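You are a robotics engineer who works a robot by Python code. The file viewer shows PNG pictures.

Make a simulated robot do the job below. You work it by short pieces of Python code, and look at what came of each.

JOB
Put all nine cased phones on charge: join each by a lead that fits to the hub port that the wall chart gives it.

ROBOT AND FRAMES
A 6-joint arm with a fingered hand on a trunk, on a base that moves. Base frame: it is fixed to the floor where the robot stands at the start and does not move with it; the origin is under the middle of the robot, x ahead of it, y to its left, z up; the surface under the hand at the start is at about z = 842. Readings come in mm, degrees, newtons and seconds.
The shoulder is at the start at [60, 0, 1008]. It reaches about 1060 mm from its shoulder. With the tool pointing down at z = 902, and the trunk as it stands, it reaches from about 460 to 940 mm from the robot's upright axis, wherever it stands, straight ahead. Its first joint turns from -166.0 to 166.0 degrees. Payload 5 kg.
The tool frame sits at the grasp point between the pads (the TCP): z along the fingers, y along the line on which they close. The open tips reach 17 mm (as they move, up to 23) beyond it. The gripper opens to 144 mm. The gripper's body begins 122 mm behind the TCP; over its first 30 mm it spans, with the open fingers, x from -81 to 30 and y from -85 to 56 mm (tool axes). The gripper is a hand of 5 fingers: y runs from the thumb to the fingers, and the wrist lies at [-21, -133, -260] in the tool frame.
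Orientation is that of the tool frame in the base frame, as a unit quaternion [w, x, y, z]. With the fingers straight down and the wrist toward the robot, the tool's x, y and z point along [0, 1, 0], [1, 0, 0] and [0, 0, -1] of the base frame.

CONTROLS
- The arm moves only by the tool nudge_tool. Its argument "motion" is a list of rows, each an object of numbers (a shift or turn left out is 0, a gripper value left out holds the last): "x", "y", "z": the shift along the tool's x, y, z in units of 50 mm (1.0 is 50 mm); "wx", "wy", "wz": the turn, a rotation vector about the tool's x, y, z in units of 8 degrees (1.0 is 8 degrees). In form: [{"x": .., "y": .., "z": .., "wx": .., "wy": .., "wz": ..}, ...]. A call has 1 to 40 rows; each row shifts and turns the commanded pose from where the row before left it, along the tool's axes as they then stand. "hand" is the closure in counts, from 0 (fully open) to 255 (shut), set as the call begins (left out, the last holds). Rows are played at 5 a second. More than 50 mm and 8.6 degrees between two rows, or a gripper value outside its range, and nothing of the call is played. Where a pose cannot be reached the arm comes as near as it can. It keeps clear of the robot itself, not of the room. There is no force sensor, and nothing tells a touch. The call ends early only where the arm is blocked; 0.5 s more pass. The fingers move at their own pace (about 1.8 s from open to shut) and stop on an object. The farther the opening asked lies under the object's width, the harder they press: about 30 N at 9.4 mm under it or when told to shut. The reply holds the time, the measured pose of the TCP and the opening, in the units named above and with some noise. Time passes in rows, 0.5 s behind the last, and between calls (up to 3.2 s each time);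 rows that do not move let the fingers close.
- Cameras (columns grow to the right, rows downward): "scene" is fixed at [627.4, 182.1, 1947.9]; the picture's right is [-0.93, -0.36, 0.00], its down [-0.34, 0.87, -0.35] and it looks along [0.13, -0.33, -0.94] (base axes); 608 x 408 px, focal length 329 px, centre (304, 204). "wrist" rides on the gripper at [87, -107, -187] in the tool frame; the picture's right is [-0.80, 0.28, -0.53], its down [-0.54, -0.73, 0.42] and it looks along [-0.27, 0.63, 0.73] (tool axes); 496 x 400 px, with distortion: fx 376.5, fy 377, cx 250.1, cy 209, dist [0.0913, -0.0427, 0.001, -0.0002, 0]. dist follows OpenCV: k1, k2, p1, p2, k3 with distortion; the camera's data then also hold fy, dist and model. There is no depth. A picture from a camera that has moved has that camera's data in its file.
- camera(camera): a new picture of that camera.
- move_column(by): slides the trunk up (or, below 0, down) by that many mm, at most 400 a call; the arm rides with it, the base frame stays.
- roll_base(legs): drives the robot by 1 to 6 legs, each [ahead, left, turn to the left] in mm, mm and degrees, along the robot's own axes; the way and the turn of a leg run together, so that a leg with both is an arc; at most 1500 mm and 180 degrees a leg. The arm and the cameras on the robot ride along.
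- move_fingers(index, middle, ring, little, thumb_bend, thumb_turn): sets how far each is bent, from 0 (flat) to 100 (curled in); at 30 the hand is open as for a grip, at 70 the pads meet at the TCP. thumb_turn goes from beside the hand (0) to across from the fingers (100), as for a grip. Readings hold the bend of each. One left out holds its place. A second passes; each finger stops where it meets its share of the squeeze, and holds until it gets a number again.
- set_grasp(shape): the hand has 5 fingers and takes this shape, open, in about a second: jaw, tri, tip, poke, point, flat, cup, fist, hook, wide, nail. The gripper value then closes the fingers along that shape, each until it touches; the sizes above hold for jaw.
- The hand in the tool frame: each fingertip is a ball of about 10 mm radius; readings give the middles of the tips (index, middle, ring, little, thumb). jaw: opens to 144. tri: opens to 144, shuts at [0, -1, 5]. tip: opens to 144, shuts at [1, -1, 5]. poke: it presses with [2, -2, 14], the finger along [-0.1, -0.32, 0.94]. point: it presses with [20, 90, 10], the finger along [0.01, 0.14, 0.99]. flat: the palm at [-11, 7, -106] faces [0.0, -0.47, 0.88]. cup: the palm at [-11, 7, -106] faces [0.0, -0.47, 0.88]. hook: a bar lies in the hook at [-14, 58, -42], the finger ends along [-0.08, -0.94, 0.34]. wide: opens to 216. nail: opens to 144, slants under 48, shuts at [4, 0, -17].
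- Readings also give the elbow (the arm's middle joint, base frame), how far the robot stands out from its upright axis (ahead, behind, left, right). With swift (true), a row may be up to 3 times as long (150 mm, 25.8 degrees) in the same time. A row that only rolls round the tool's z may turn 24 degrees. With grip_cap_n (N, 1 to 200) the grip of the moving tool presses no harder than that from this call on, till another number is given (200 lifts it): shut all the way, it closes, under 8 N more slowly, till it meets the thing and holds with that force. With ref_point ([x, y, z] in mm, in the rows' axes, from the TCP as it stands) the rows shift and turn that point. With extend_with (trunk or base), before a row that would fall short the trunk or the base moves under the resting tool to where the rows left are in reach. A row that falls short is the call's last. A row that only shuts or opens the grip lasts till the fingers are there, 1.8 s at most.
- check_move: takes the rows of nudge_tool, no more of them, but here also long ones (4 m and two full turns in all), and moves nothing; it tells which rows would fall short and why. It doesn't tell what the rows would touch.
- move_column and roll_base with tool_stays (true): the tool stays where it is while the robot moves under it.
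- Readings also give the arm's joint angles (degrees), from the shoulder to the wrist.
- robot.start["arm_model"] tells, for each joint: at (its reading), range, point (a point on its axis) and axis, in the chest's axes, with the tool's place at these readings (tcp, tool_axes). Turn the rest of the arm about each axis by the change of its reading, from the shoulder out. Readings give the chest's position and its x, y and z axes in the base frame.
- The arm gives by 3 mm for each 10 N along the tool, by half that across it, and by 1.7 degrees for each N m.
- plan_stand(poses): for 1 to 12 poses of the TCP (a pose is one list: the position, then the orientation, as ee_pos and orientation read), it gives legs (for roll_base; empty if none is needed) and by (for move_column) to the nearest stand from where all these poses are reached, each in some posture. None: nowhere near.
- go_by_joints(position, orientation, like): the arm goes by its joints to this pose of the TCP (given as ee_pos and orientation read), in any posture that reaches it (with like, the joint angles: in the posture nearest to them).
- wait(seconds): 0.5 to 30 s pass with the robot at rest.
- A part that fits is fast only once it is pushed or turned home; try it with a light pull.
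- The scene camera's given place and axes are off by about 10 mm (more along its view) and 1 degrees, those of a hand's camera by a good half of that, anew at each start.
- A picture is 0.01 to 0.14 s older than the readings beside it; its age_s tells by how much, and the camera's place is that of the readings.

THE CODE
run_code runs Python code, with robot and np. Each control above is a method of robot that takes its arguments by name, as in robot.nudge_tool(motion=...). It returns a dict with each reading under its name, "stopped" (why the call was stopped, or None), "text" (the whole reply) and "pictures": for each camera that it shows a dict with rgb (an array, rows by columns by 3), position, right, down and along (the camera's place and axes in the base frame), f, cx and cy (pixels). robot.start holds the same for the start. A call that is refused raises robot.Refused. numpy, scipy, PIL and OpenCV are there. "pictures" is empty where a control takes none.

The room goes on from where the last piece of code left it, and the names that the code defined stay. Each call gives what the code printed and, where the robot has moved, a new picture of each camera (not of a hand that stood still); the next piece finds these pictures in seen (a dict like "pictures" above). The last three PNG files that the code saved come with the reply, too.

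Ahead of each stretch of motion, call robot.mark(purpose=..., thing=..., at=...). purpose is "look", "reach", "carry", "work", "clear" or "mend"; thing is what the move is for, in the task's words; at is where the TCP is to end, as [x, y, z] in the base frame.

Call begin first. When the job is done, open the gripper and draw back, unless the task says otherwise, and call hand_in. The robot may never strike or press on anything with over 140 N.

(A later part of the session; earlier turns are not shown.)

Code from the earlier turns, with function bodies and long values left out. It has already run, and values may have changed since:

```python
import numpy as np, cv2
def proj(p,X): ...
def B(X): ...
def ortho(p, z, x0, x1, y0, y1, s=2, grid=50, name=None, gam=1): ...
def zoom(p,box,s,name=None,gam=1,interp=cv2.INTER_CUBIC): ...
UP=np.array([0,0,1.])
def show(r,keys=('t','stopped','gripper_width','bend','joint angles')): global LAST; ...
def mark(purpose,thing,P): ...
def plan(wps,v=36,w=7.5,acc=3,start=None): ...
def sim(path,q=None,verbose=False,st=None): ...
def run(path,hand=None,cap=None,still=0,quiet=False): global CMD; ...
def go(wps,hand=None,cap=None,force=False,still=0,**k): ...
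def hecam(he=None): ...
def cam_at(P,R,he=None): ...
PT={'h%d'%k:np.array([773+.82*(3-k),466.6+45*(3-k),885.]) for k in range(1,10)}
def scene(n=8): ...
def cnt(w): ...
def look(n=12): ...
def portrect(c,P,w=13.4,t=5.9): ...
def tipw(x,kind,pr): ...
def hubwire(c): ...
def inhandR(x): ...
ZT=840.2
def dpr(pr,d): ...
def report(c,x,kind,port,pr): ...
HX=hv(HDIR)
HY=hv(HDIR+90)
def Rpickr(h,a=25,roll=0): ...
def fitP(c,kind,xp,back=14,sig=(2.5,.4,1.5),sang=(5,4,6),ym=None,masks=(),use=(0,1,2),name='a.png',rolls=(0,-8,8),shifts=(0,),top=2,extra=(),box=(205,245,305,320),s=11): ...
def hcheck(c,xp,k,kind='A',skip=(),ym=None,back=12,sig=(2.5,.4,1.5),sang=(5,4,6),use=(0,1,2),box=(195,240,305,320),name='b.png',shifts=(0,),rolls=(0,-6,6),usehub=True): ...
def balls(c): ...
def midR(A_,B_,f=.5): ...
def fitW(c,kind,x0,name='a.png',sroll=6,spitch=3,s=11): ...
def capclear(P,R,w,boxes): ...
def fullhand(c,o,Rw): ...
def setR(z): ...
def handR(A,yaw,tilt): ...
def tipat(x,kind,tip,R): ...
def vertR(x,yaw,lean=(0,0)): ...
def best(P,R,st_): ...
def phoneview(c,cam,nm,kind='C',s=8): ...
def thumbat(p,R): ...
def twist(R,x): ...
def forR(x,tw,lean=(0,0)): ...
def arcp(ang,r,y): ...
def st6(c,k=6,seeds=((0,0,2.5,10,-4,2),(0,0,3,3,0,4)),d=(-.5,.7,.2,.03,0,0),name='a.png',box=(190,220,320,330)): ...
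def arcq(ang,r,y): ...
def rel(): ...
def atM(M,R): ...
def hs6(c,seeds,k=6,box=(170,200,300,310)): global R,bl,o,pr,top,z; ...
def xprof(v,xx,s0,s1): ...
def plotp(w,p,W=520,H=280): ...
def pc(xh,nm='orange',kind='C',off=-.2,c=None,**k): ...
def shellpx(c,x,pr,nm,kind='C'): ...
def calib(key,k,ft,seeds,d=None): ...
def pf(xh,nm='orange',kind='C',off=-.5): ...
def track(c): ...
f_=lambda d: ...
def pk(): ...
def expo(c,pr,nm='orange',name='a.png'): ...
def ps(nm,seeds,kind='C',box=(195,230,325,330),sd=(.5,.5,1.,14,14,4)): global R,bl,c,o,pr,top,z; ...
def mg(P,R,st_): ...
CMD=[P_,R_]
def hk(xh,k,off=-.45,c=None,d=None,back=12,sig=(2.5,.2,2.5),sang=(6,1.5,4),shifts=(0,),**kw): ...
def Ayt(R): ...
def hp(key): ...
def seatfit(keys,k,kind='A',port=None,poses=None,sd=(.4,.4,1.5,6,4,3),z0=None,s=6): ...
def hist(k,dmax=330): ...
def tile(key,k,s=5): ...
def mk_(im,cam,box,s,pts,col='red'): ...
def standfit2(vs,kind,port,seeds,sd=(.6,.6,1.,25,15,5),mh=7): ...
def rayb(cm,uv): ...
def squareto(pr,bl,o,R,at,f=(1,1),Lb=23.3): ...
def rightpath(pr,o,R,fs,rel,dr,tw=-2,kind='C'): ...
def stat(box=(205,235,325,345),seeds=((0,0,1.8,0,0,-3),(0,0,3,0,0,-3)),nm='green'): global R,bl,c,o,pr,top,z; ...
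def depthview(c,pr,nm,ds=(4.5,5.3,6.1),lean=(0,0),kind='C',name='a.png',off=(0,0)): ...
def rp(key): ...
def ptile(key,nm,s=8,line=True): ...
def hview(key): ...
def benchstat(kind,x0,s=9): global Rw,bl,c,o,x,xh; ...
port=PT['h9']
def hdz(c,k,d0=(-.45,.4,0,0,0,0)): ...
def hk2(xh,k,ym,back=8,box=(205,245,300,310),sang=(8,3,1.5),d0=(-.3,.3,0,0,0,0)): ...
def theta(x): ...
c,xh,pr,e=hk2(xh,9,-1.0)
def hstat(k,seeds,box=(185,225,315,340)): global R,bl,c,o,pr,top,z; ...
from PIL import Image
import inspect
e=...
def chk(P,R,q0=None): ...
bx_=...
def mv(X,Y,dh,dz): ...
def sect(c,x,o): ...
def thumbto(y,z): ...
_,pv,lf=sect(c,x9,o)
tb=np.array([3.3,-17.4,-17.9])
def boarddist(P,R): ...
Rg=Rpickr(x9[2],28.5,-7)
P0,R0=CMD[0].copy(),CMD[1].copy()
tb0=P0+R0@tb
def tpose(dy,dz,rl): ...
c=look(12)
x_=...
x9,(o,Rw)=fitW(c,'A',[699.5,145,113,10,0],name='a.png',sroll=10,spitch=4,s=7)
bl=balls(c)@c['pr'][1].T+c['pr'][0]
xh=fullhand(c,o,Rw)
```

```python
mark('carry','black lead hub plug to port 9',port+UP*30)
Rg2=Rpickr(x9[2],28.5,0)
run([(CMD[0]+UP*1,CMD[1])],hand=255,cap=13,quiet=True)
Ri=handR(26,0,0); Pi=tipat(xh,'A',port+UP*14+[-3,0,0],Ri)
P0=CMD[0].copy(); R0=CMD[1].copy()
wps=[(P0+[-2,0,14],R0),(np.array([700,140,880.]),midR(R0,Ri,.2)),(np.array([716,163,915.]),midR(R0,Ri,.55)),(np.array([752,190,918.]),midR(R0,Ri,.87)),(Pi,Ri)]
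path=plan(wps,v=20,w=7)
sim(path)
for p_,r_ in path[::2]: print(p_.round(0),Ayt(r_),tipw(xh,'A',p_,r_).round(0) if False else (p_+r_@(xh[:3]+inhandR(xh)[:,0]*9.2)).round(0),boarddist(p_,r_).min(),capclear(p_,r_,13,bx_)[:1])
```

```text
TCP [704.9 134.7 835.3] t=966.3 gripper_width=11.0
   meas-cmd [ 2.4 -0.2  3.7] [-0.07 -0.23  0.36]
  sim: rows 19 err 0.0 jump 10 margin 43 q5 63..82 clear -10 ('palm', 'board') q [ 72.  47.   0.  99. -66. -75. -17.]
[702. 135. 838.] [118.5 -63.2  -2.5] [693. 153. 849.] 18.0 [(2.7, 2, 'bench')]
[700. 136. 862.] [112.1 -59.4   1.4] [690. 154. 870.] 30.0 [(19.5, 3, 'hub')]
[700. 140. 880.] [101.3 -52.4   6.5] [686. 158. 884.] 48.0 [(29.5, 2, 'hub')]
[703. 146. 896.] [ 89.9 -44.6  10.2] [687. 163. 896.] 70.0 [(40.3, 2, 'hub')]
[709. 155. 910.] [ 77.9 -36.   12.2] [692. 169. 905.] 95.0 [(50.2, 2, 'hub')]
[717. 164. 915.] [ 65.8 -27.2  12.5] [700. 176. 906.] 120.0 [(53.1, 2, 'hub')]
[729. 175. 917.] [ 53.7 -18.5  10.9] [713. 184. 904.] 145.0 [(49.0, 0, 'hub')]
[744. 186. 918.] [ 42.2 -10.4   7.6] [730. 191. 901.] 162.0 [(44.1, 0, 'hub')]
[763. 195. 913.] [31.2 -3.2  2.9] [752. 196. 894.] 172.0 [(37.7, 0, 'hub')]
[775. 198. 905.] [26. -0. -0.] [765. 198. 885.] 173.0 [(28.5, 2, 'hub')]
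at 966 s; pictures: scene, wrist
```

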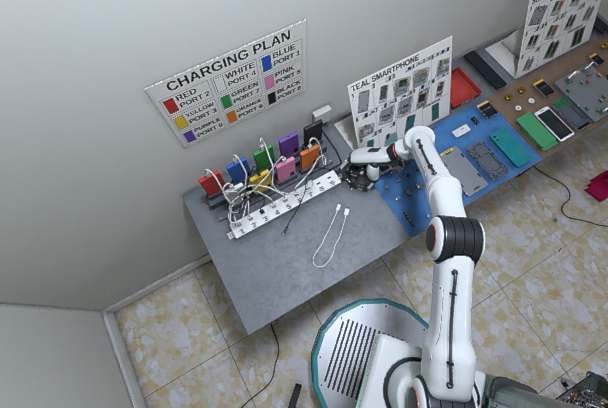

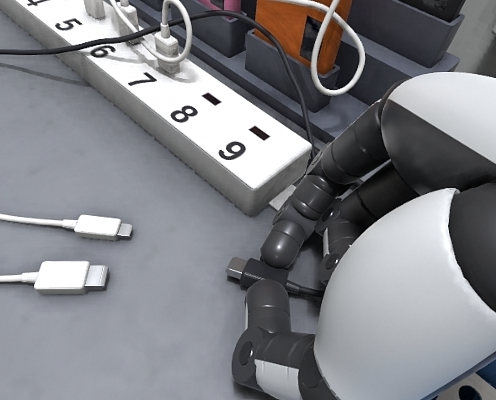

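```python
run(path,still=1)
c=look(16)
xh2=fitP(c,'A',xh,back=14,sig=(2.5,.8,2),sang=(6,4,8),rolls=(0,-10,10),name='a.png')
Image.fromarray(np.clip(255*(c['f32']/255)**.6,0,255).astype(np.uint8)).resize((1240,1000),Image.BICUBIC).save('b.png')
print(balls(c))
```

```text
TCP [774.4 199.9 907.1] t=970.7 stopped=None gripper_width=7.7 bend=[74.0, 100.0, 100.0, 100.0, 53.0, 100.0] joint angles=[72.1, 47.0, 0.0, 99.4, -66.4, -74.5, -16.7]
   meas-cmd [-0.6  1.7  1.9] [-0.15 -0.02  0.04]
W468 pose-cmd [0.2 0.7 1.6] [-0.09  0.01  0.05] fk-cmd [0.6 0.3 2. ]
   fit 46.2 [15.5 -1.4 -5.1 20.9 -1.9  5.1] tip [24.1 -1.7 -1.8]
   fit 45.9 [15.4 -1.2 -4.7 21.3 -1.8  4.8] tip [24.  -1.5 -1.4]
[[  4.15  14.34 -15.3 ]
 [  3.67 -13.95 -19.5 ]]
at 971 s; pictures: scene, wrist, a.png, b.png
```

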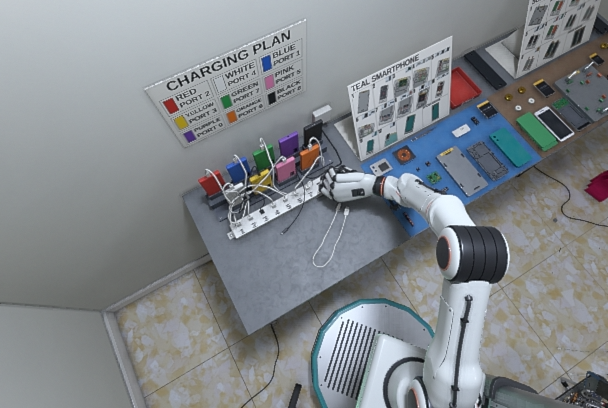

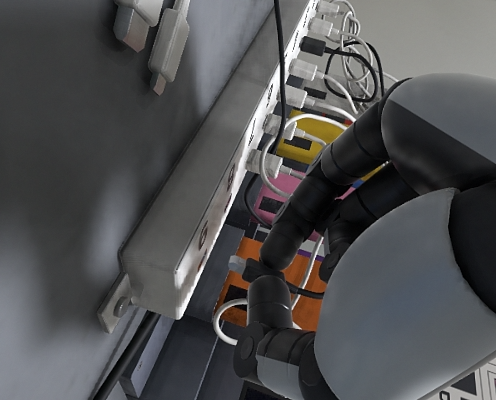

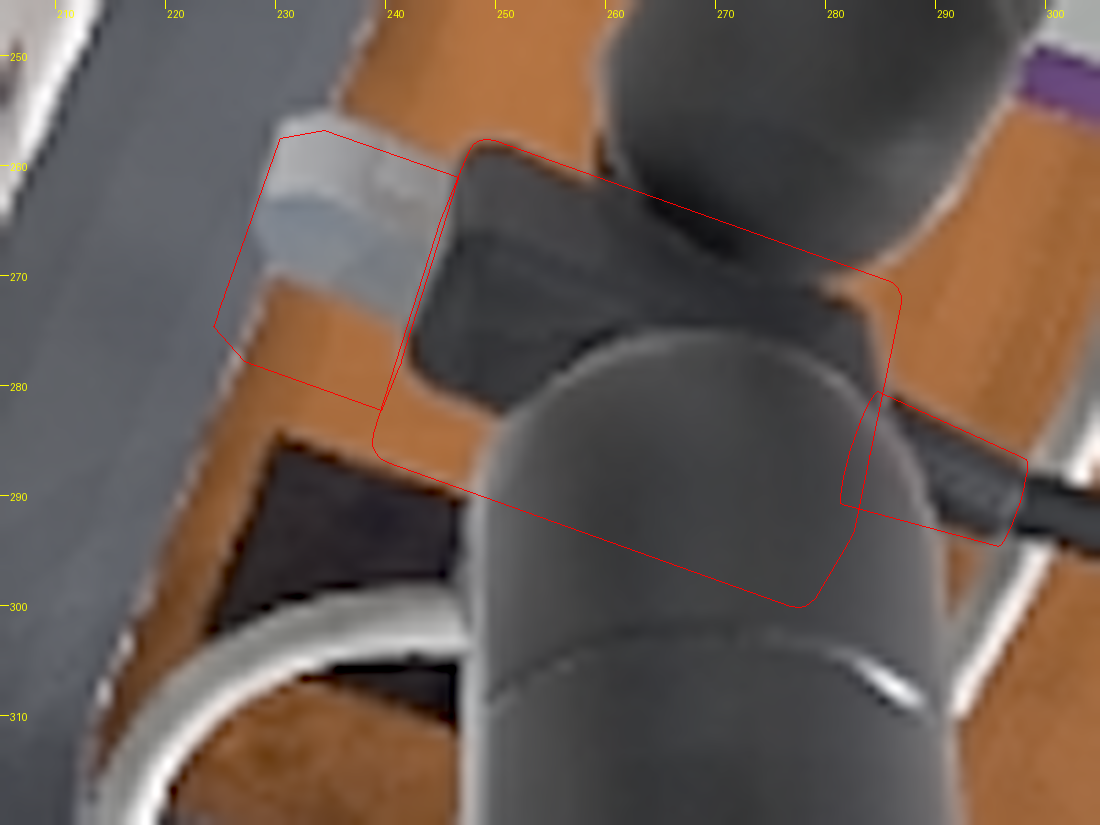

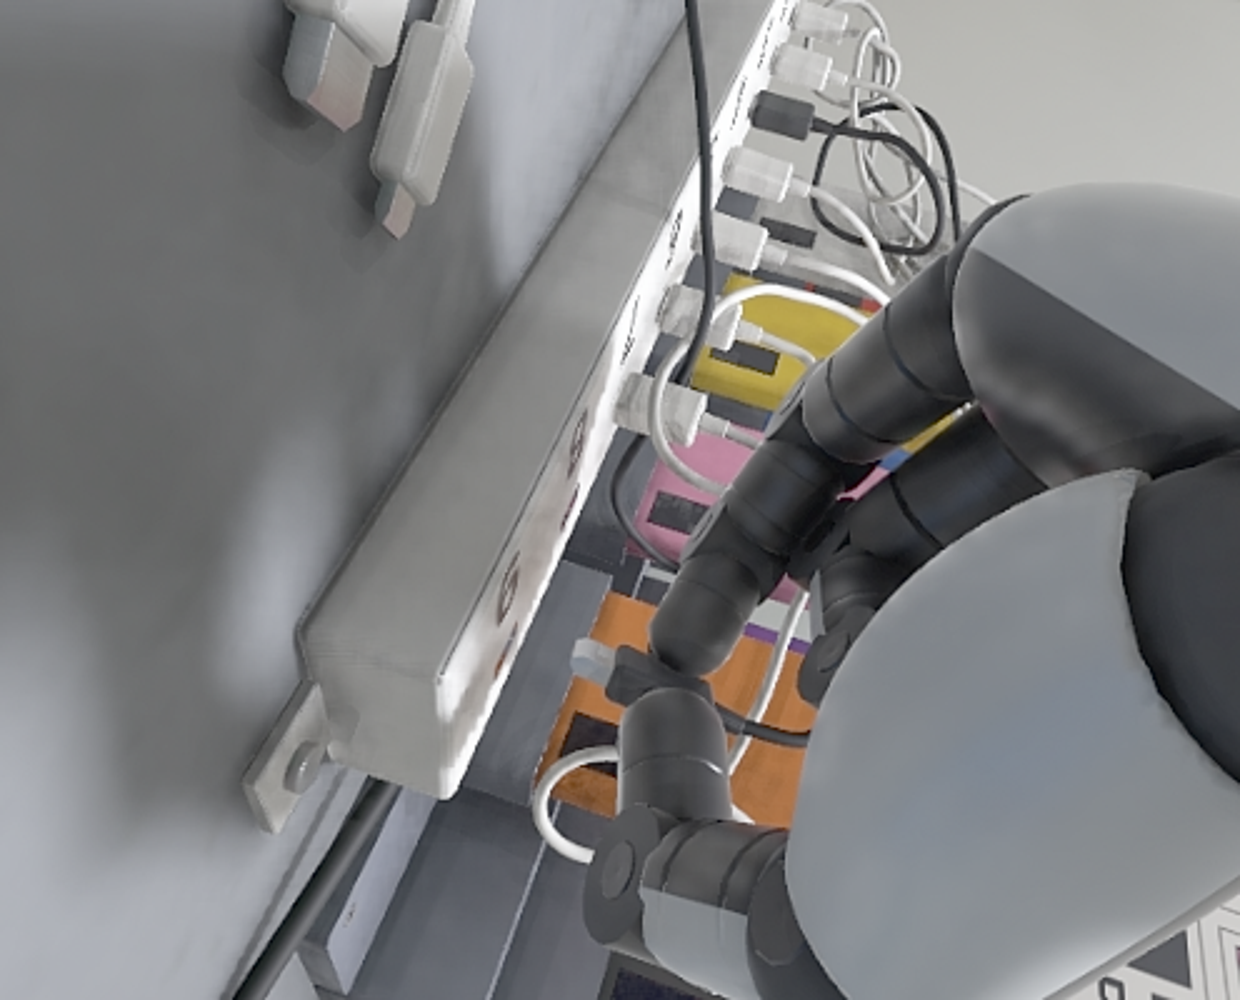

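```python
xh2=fitP(c,'A',[15,0,-5,21,0,38],back=14,sig=(2.5,1,2),sang=(6,4,8),rolls=(0,-8,8),name='a.png',top=3)
print([(inhandR(xh2).T@(b-xh2[:3])).round(1).tolist() for b in balls(c)])
t=hecam(); print(theta(xh2))
s=scene(); ortho(s,ZT+60,650,950,100,420,s=3,grid=50,name='s.png',gam=.7)
```

```text
fit 53.0 [15.9  0.4 -6.5 16.5  0.9 39.7] tip [24.7  0.6 -3.9]
   fit 52.9 [15.8  0.7 -6.2 16.6  0.9 39.6] tip [24.6  0.8 -3.5]
   fit 52.9 [15.8  0.5 -6.4 16.8  1.  39.8] tip [24.7  0.6 -3.7]
[[-13.5, 7.6, -12.9], [-15.6, -16.6, 2.1]]
70.1
at 971 s; pictures: a.png, s.png
```

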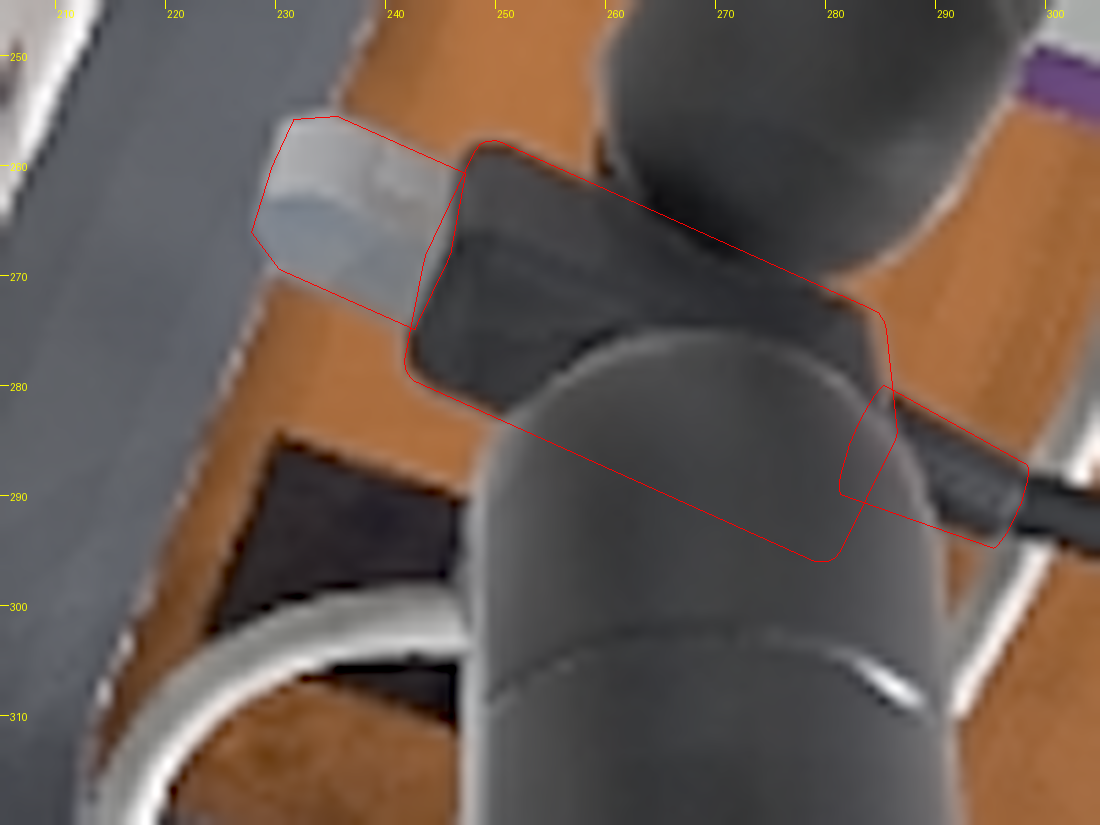

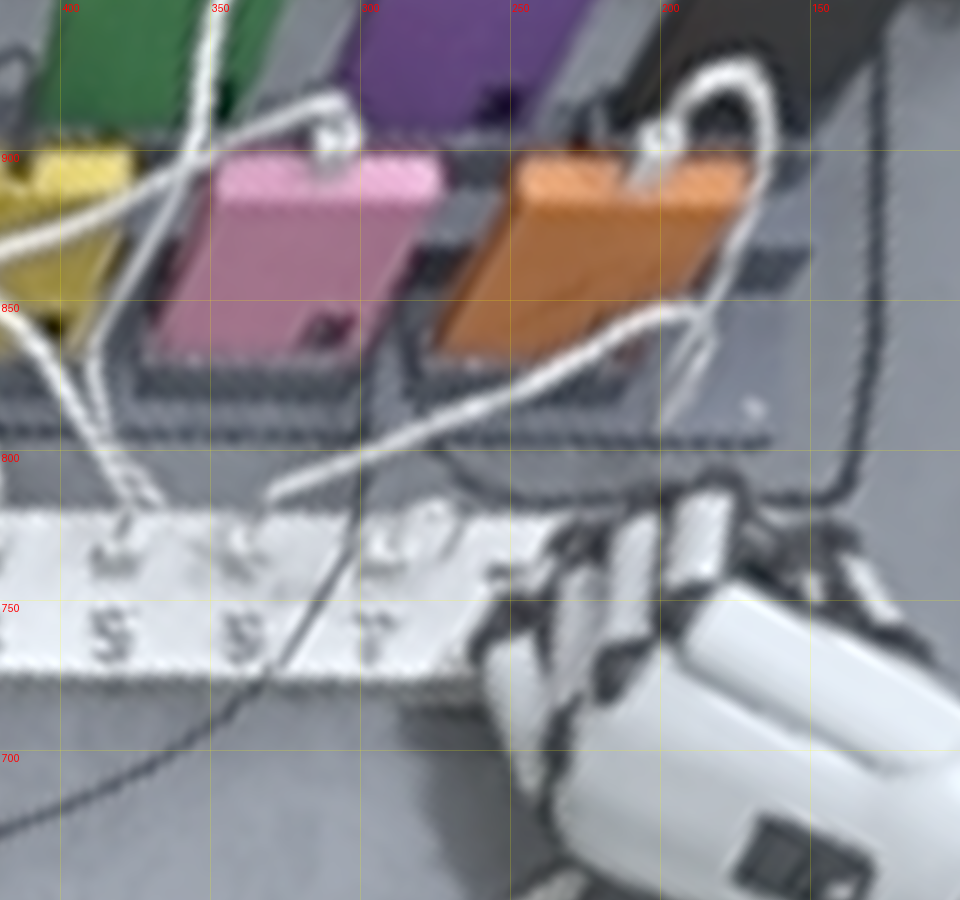

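```python
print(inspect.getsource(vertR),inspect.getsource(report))
xh=xh2.copy()
q_=np.array(LAST['joint angles'])
for A_,y_,t_ in ((20,40,0),(24,40,0),(24,40,-4),(26,40,-5)):
    Ri=handR(A_,y_,t_); Pi=tipat(xh,'A',port-UP*3,Ri); u=(Ri@inhandR(xh))[:,0]
    print(A_,y_,t_,'lean',np.degrees(-u[:2]).round(1),'twist %.1f'%twist(Ri,xh),Pi.round(0),chk(Pi,Ri),'cam',(Pi+Ri@[92,-114,-185]).round(0),boarddist(Pi,Ri).min(),capclear(Pi,Ri,8,bx_)[:2])
ortho(s,ZT+4,560,860,-150,150,s=3,grid=50,name='s.png',gam=.7)
```

```text
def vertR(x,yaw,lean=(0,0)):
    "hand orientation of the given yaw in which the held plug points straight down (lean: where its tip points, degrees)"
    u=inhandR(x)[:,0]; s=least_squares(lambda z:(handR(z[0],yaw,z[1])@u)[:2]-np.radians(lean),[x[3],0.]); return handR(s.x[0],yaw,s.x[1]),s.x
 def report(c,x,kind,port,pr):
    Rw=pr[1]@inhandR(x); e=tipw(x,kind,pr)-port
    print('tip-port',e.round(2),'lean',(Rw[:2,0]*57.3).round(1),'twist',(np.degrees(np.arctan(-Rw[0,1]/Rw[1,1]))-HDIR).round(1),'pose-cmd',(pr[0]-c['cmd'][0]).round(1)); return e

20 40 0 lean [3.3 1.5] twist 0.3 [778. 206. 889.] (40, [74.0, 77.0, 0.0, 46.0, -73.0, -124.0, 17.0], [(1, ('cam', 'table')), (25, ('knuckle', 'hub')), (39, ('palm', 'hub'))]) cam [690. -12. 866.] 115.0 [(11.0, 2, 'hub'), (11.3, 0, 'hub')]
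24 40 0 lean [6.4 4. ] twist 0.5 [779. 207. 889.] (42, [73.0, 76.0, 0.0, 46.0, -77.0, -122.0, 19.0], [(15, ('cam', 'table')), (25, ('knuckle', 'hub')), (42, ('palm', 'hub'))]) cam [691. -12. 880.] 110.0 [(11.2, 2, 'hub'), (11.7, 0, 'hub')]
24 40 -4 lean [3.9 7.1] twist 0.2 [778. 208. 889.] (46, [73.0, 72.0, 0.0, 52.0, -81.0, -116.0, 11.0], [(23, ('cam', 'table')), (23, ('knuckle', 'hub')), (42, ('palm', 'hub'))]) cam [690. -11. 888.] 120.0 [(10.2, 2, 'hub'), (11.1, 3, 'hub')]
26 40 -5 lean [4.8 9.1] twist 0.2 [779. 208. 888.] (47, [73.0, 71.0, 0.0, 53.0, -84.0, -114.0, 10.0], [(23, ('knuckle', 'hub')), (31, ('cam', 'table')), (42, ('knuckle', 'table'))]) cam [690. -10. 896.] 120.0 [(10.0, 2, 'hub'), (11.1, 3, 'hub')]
at 971 s; pictures: s.png
```

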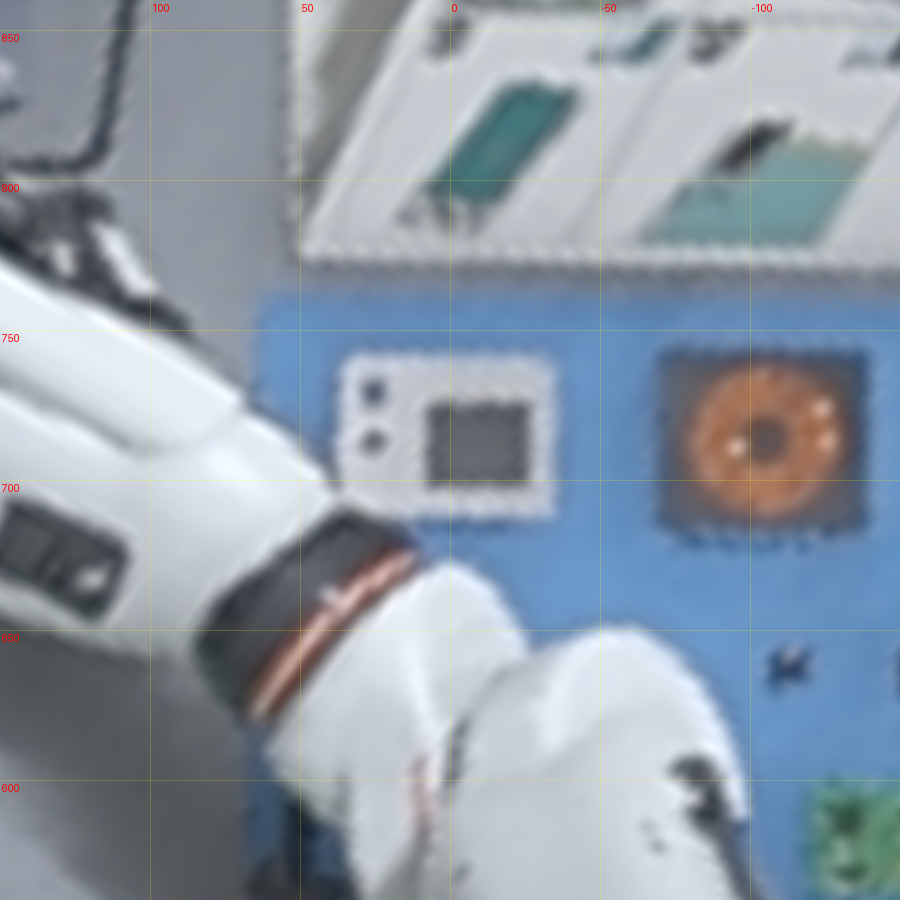

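```python
Ri=handR(24,39,-2); Pi=tipat(xh,'A',port+UP*6+[0,-1.5,0],Ri)
Rm=midR(CMD[1],Ri); Pm=tipat(xh,'A',port+UP*12+[-1,-1,0],Rm)
go([(Pm,Rm),(Pi,Ri)],v=10,w=7,still=1)
c=look(16)
x=fitP(c,'A',xh,back=14,sig=(2.5,.6,1.5),sang=(5,3,5),rolls=(0,),name='a.png',extra=[portrect(cam_at(*c['pr']),port)]+hubwire(cam_at(*c['pr'])),box=(185,220,315,330),s=8)
report(c,x,'A',port,c['pr']); print([(inhandR(x).T@(b-x[:3])).round(1).tolist() for b in balls(c)])
Image.fromarray(np.clip(255*(c['f32']/255)**.6,0,255).astype(np.uint8)).resize((1240,1000),Image.BICUBIC).save('b.png')
```

```text
sim: rows 8 err 0.0 jump 9 margin 46 q5 76..118 clear 28 ('cam', 'table') q [  74.   72.    0.   52.  -79. -118.   14.]
TCP [778.2 205.9 898. ] t=972.8 stopped=None gripper_width=7.8 bend=[74.0, 100.0, 100.0, 100.0, 53.0, 100.0] joint angles=[73.5, 71.5, 0.0, 51.9, -79.2, -118.0, 14.4]
   meas-cmd [-0.7  0.4  0.5] [-0.05  0.27  0.42]
W469 pose-cmd [-0.6 -0.   0.6] [-0.04  0.29  0.34] fk-cmd [-0.3  0.8  2.5]
   fit 52.1 [16.   0.2 -6.3 14.8 -0.1 38.8] tip [24.9  0.2 -4. ]
tip-port [-0.58 -1.99  6.48] lean [-6.2 -7.3] twist 0.8 pose-cmd [-0.6 -0.   0.6]
[[-12.8, 6.6, -12.1], [-15.0, -17.3, 1.6]]
at 973 s; pictures: scene, wrist, a.png, b.png
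```

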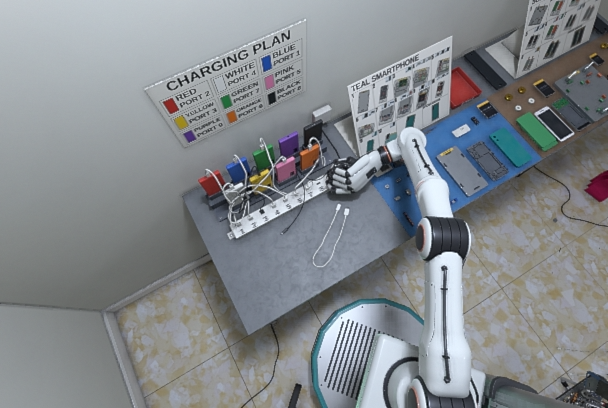

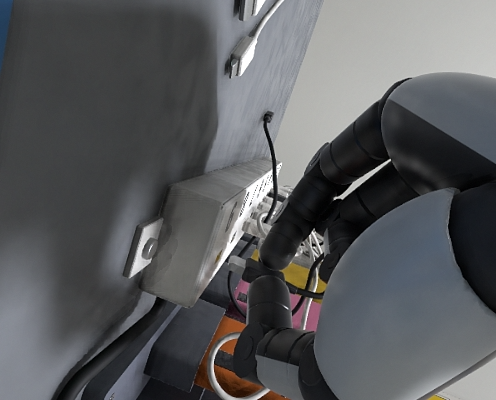

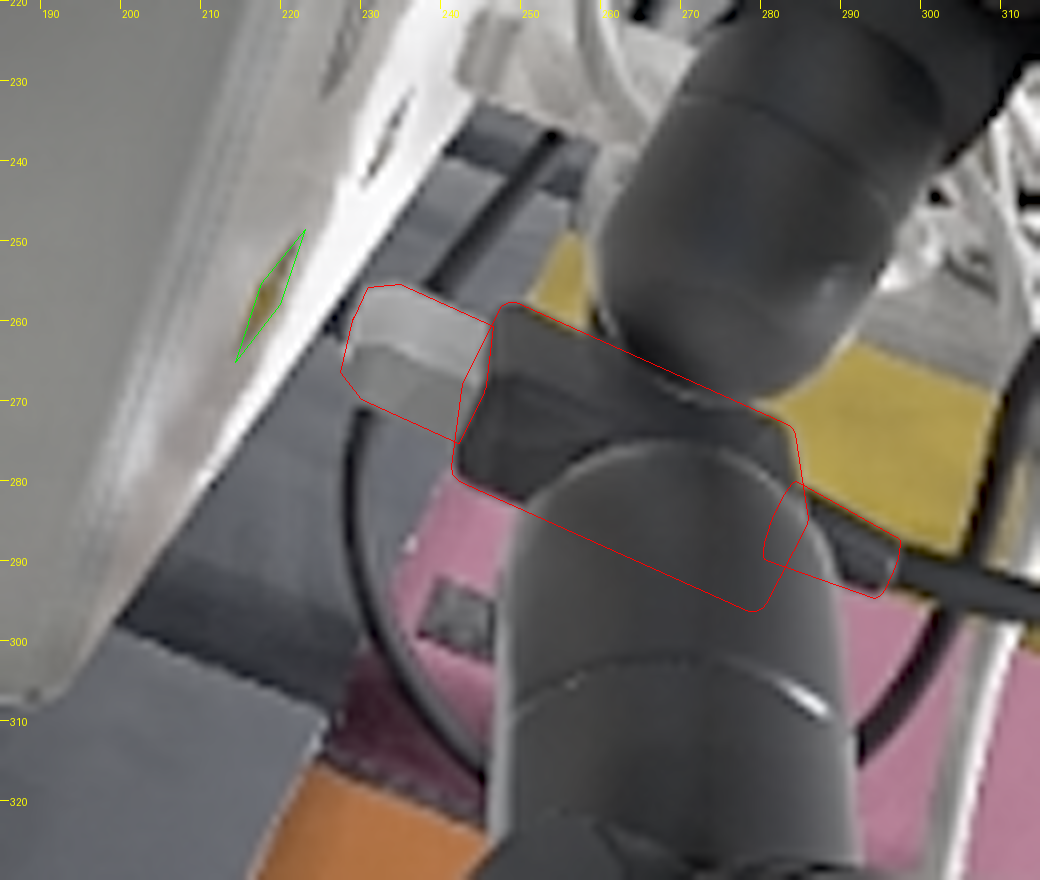

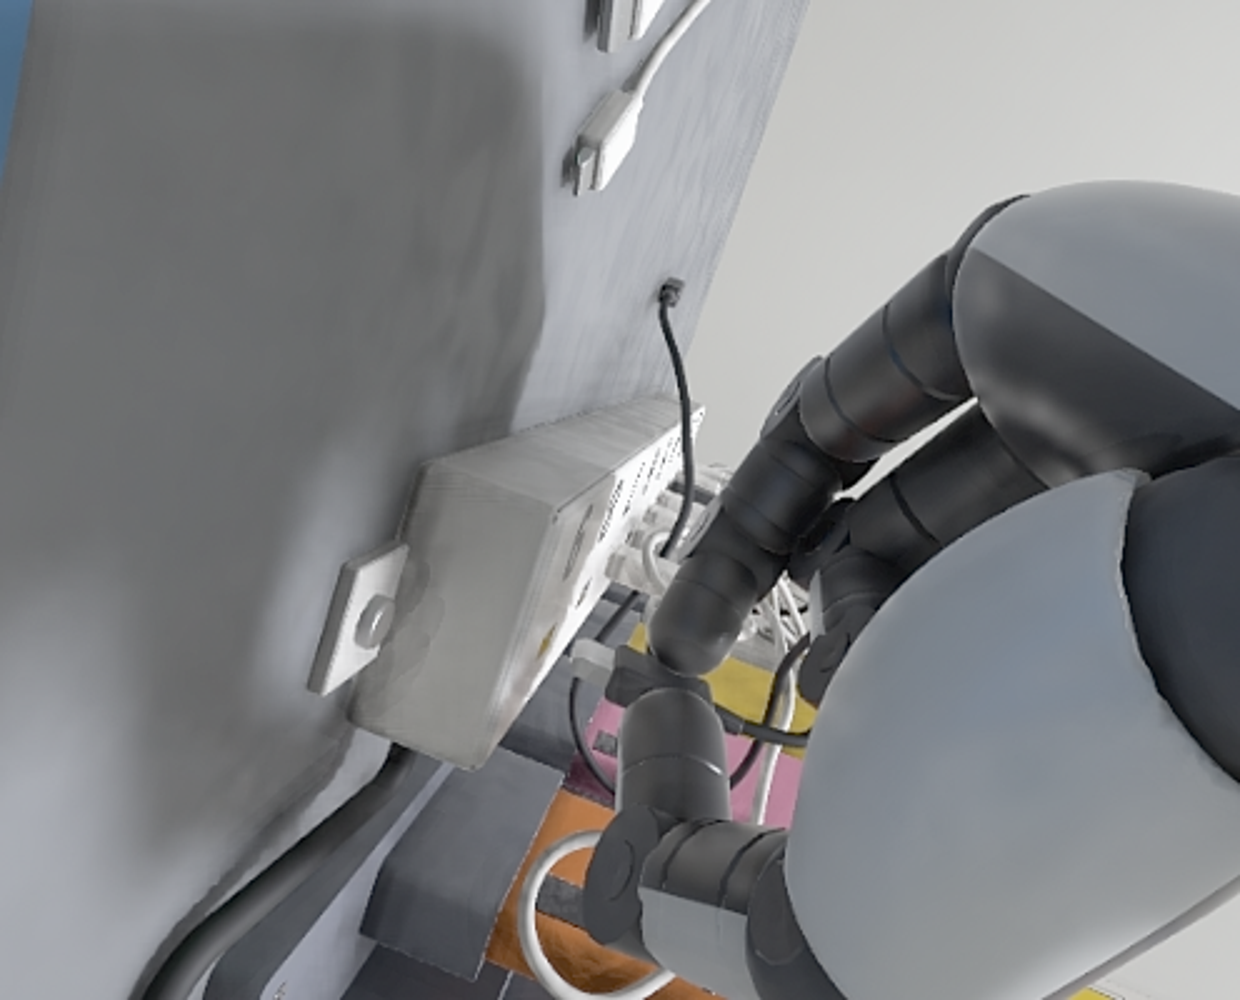

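```python
mark('work','black lead hub plug into port 9',port+UP*20)
xh=x.copy()
def pk9(ym=None,sig=(2.5,.3,1),sang=(4,2,3),box=(195,230,305,310),d=None):
    global c,x,pr,e
    c=look(16); pr=c['pr'] if d is None else dpr(c['pr'],np.array(d,float)); cm=cam_at(*pr)
    m=[proj(cm,B(np.array([port+HX*a*5+HY*b*9+UP*z for a in(-1,1) for b in(-1,1) for z in(-12,.4)])))]
    x=fitP(c,'A',xh,back=14,sig=sig,sang=sang,ym=ym,rolls=(0,),masks=m,name='a.png',extra=[portrect(cm,port),portrect(cm,PT['h8'])],box=box,s=10)
    e=report(c,x,'A',port,pr); print([(inhandR(x).T@(b-x[:3])).round(1).tolist() for b in balls(c)])
P0=CMD[0].copy()
run([(P0+[.3,.3,-2.5],Ri),(P0+[.5,.6,-4.5],Ri),(P0+[.5,.6,-5.3],Ri)],still=1,quiet=True)
pk9()
zoom(c,(205,240,255,285),20,gam=.7).save('w.png')
```

```text
TCP [780.1 206.5 893.6] t=973.6 gripper_width=7.7
   meas-cmd [0.7 0.5 1.4] [0.02 0.12 0.26]
W470 pose-cmd [1.2 0.4 1.4] [0.03 0.14 0.24] fk-cmd [1.1 0.5 3. ]
   fit 50.0 [16.3  0.  -6.1 14.1 -0.9 37.5] tip [25.2 -0.1 -3.9]
tip-port [ 1.93 -1.25  1.63] lean [-6.  -8.3] twist 2.1 pose-cmd [1.2 0.4 1.4]
[[-13.1, 6.5, -12.1], [-15.2, -16.0, 1.9]]
at 975 s; pictures: scene, wrist, a.png, w.png
```

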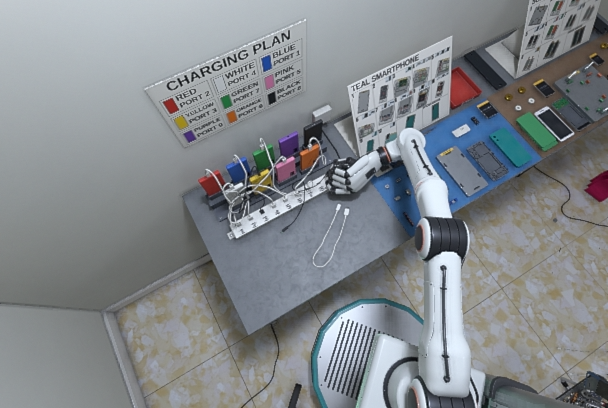

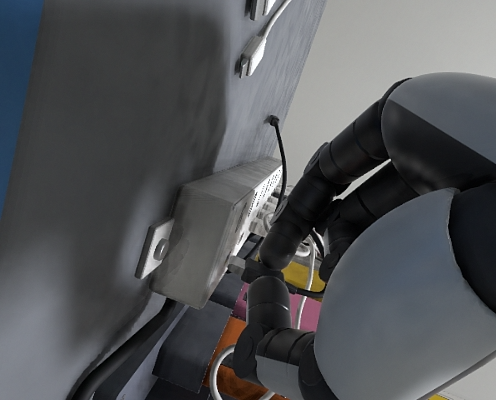

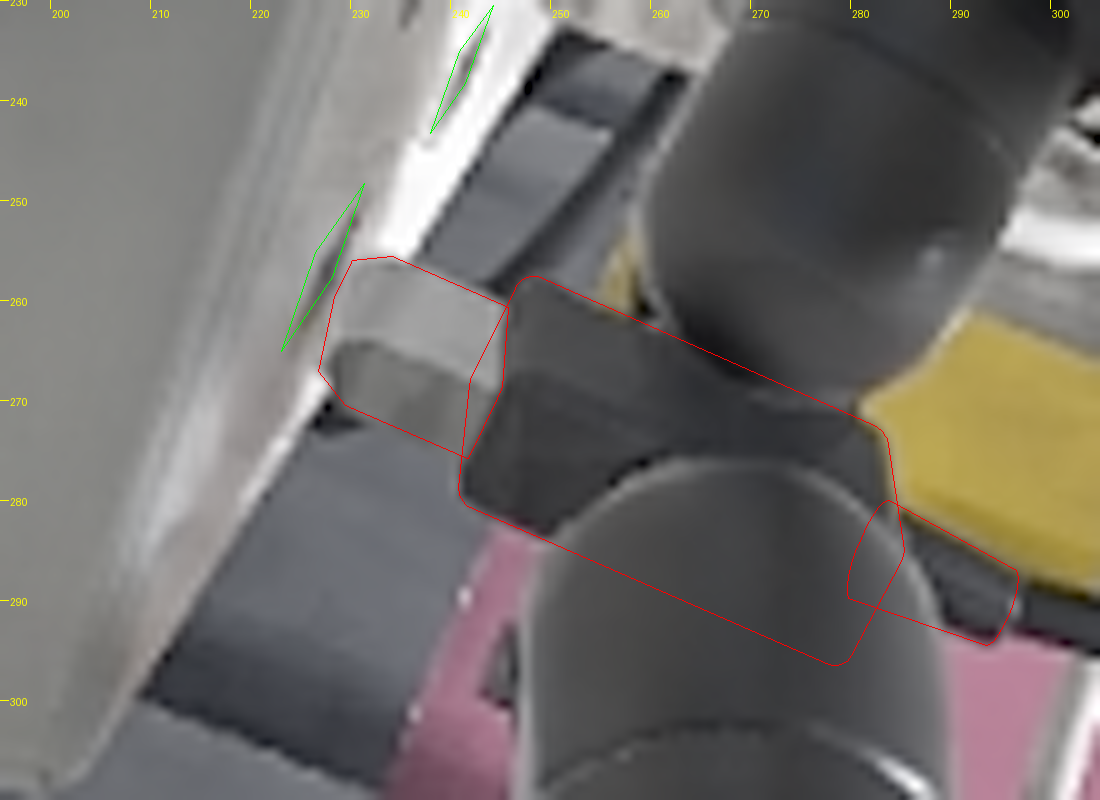

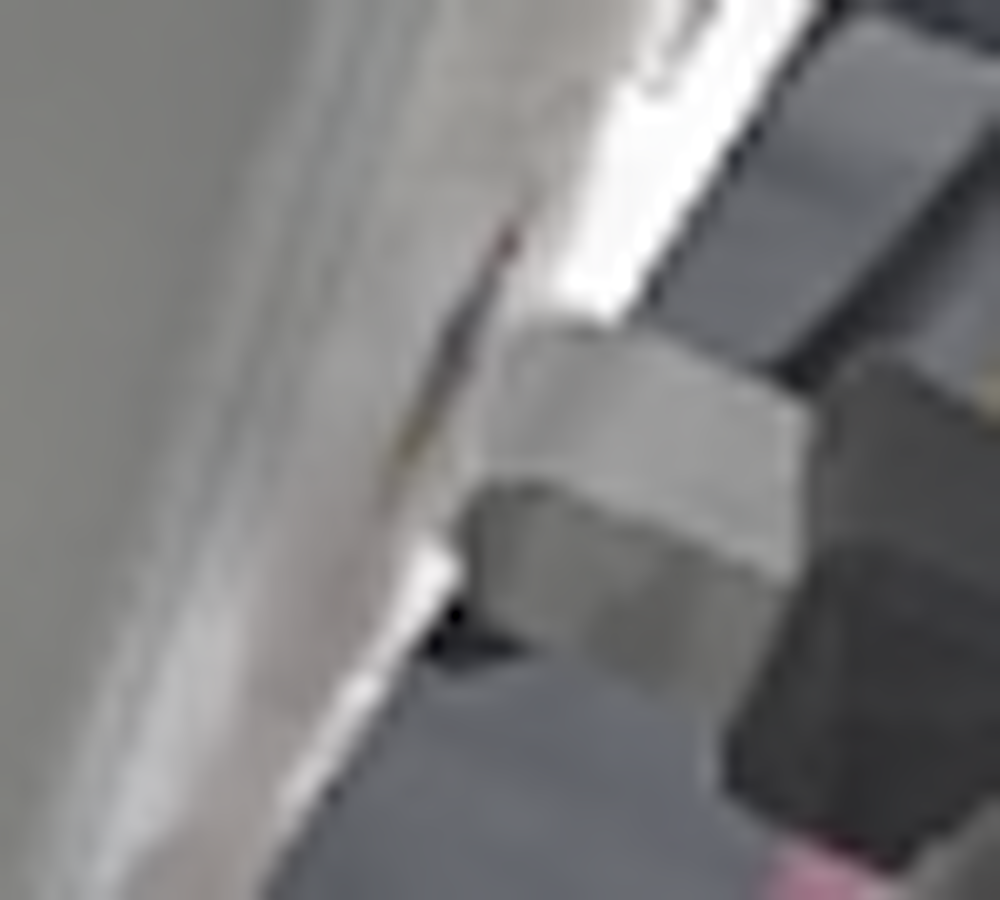

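```python
xh=x.copy(); P0=CMD[0].copy()
run([(P0+[-1.6,0,0],Ri),(P0+[-2.8,0,-.2],Ri),(P0+[-2.6,0,-.7],Ri)],still=1,quiet=True)
pk9()
zoom(c,(205,240,255,285),20,gam=.7).save('w.png')
```

```text
TCP [777.1 206.9 893.3] t=975.7 gripper_width=7.7
   meas-cmd [0.4 0.8 1.8] [0.02 0.12 0.26]
W471 pose-cmd [0.5 0.3 1.3] [0.   0.16 0.22] fk-cmd [0.6 1.3 3. ]
   fit 47.9 [15.9  0.1 -6.2 14.  -0.9 36.7] tip [24.8 -0.1 -4. ]
tip-port [-1.3  -1.24  1.26] lean [-6.2 -8.4] twist 2.9 pose-cmd [0.5 0.3 1.3]
[[-12.6, 6.7, -12.1], [-14.8, -16.1, 1.6]]
at 976 s; pictures: scene, wrist, a.png, w.png
```

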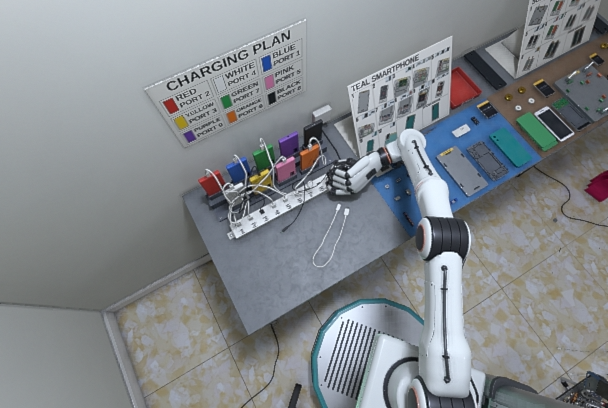

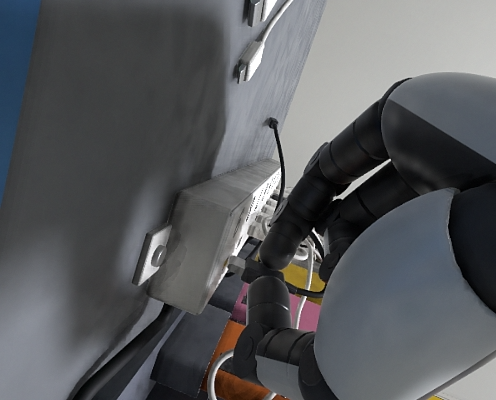

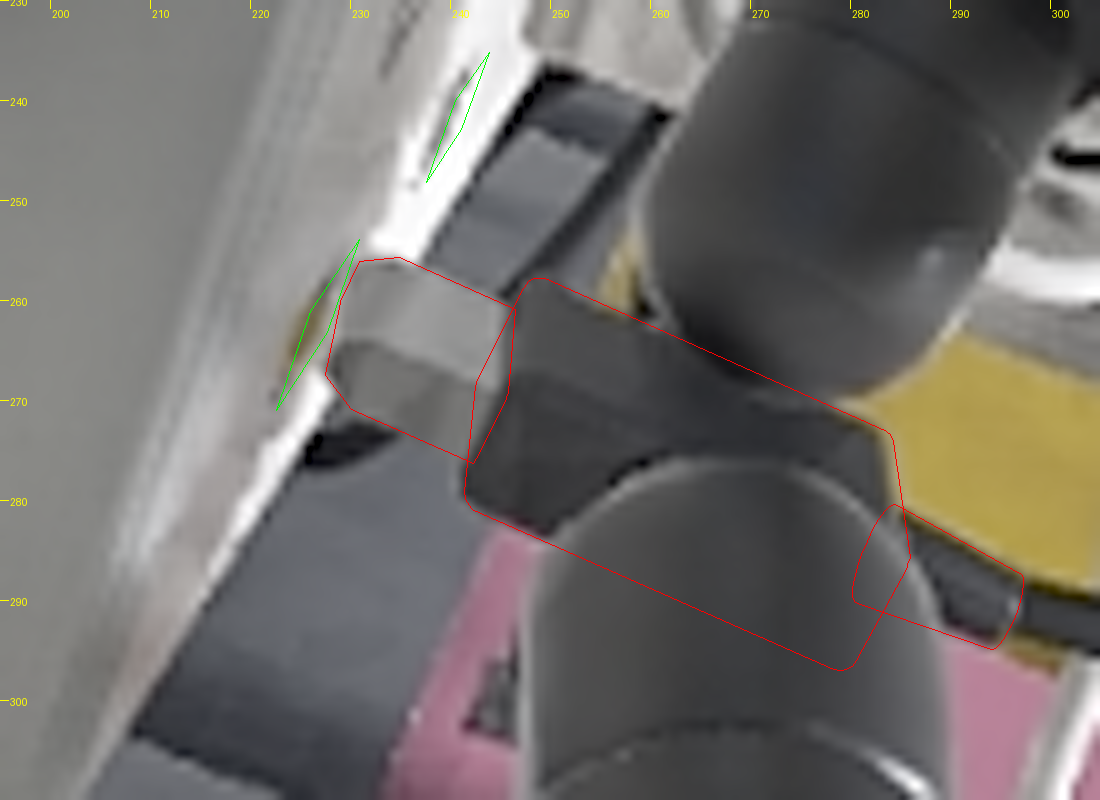

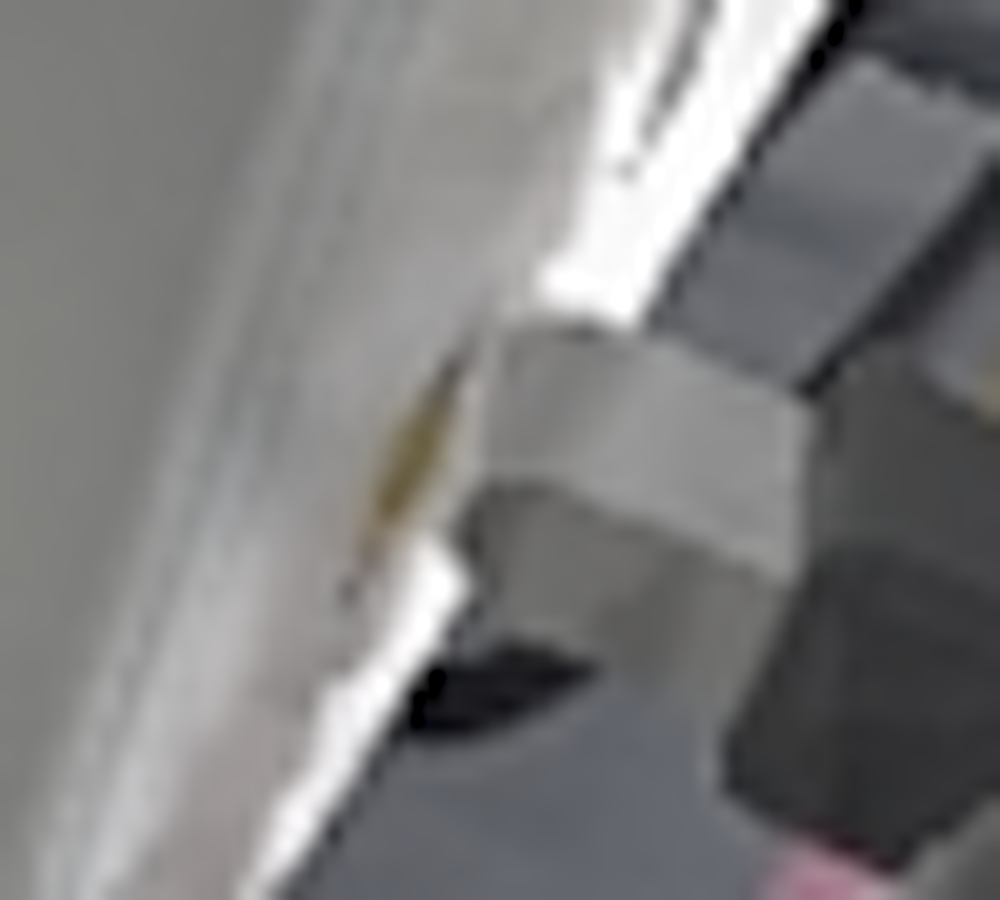

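```python
P0=CMD[0].copy()
run([(P0+[.5,.1,-1.3],Ri),(P0+[.8,.2,-2.6],Ri),(P0+[.8,.5,-3.6],Ri)],still=1,quiet=True)
pk9()
zoom(c,(205,240,255,285),20,gam=.7).save('w.png')
```

```text
TCP [777.6 207.5 889.7] t=977.0 gripper_width=7.7
   meas-cmd [-0.   0.9  1.8] [0.02 0.12 0.26]
W472 pose-cmd [0.2 0.1 2.1] [-0.02  0.17  0.26] fk-cmd [-0.4  0.5  2.6]
   fit 45.0 [15.  -0.1 -5.5 15.8 -1.3 35.9] tip [23.9 -0.3 -3. ]
tip-port [ 0.32 -0.34 -1.05] lean [-4.5 -7.7] twist 3.6 pose-cmd [0.2 0.1 2.1]
[[-13.0, 7.2, -12.8], [-14.8, -17.3, 1.9]]
at 977 s; pictures: scene, wrist, a.png, w.png
```

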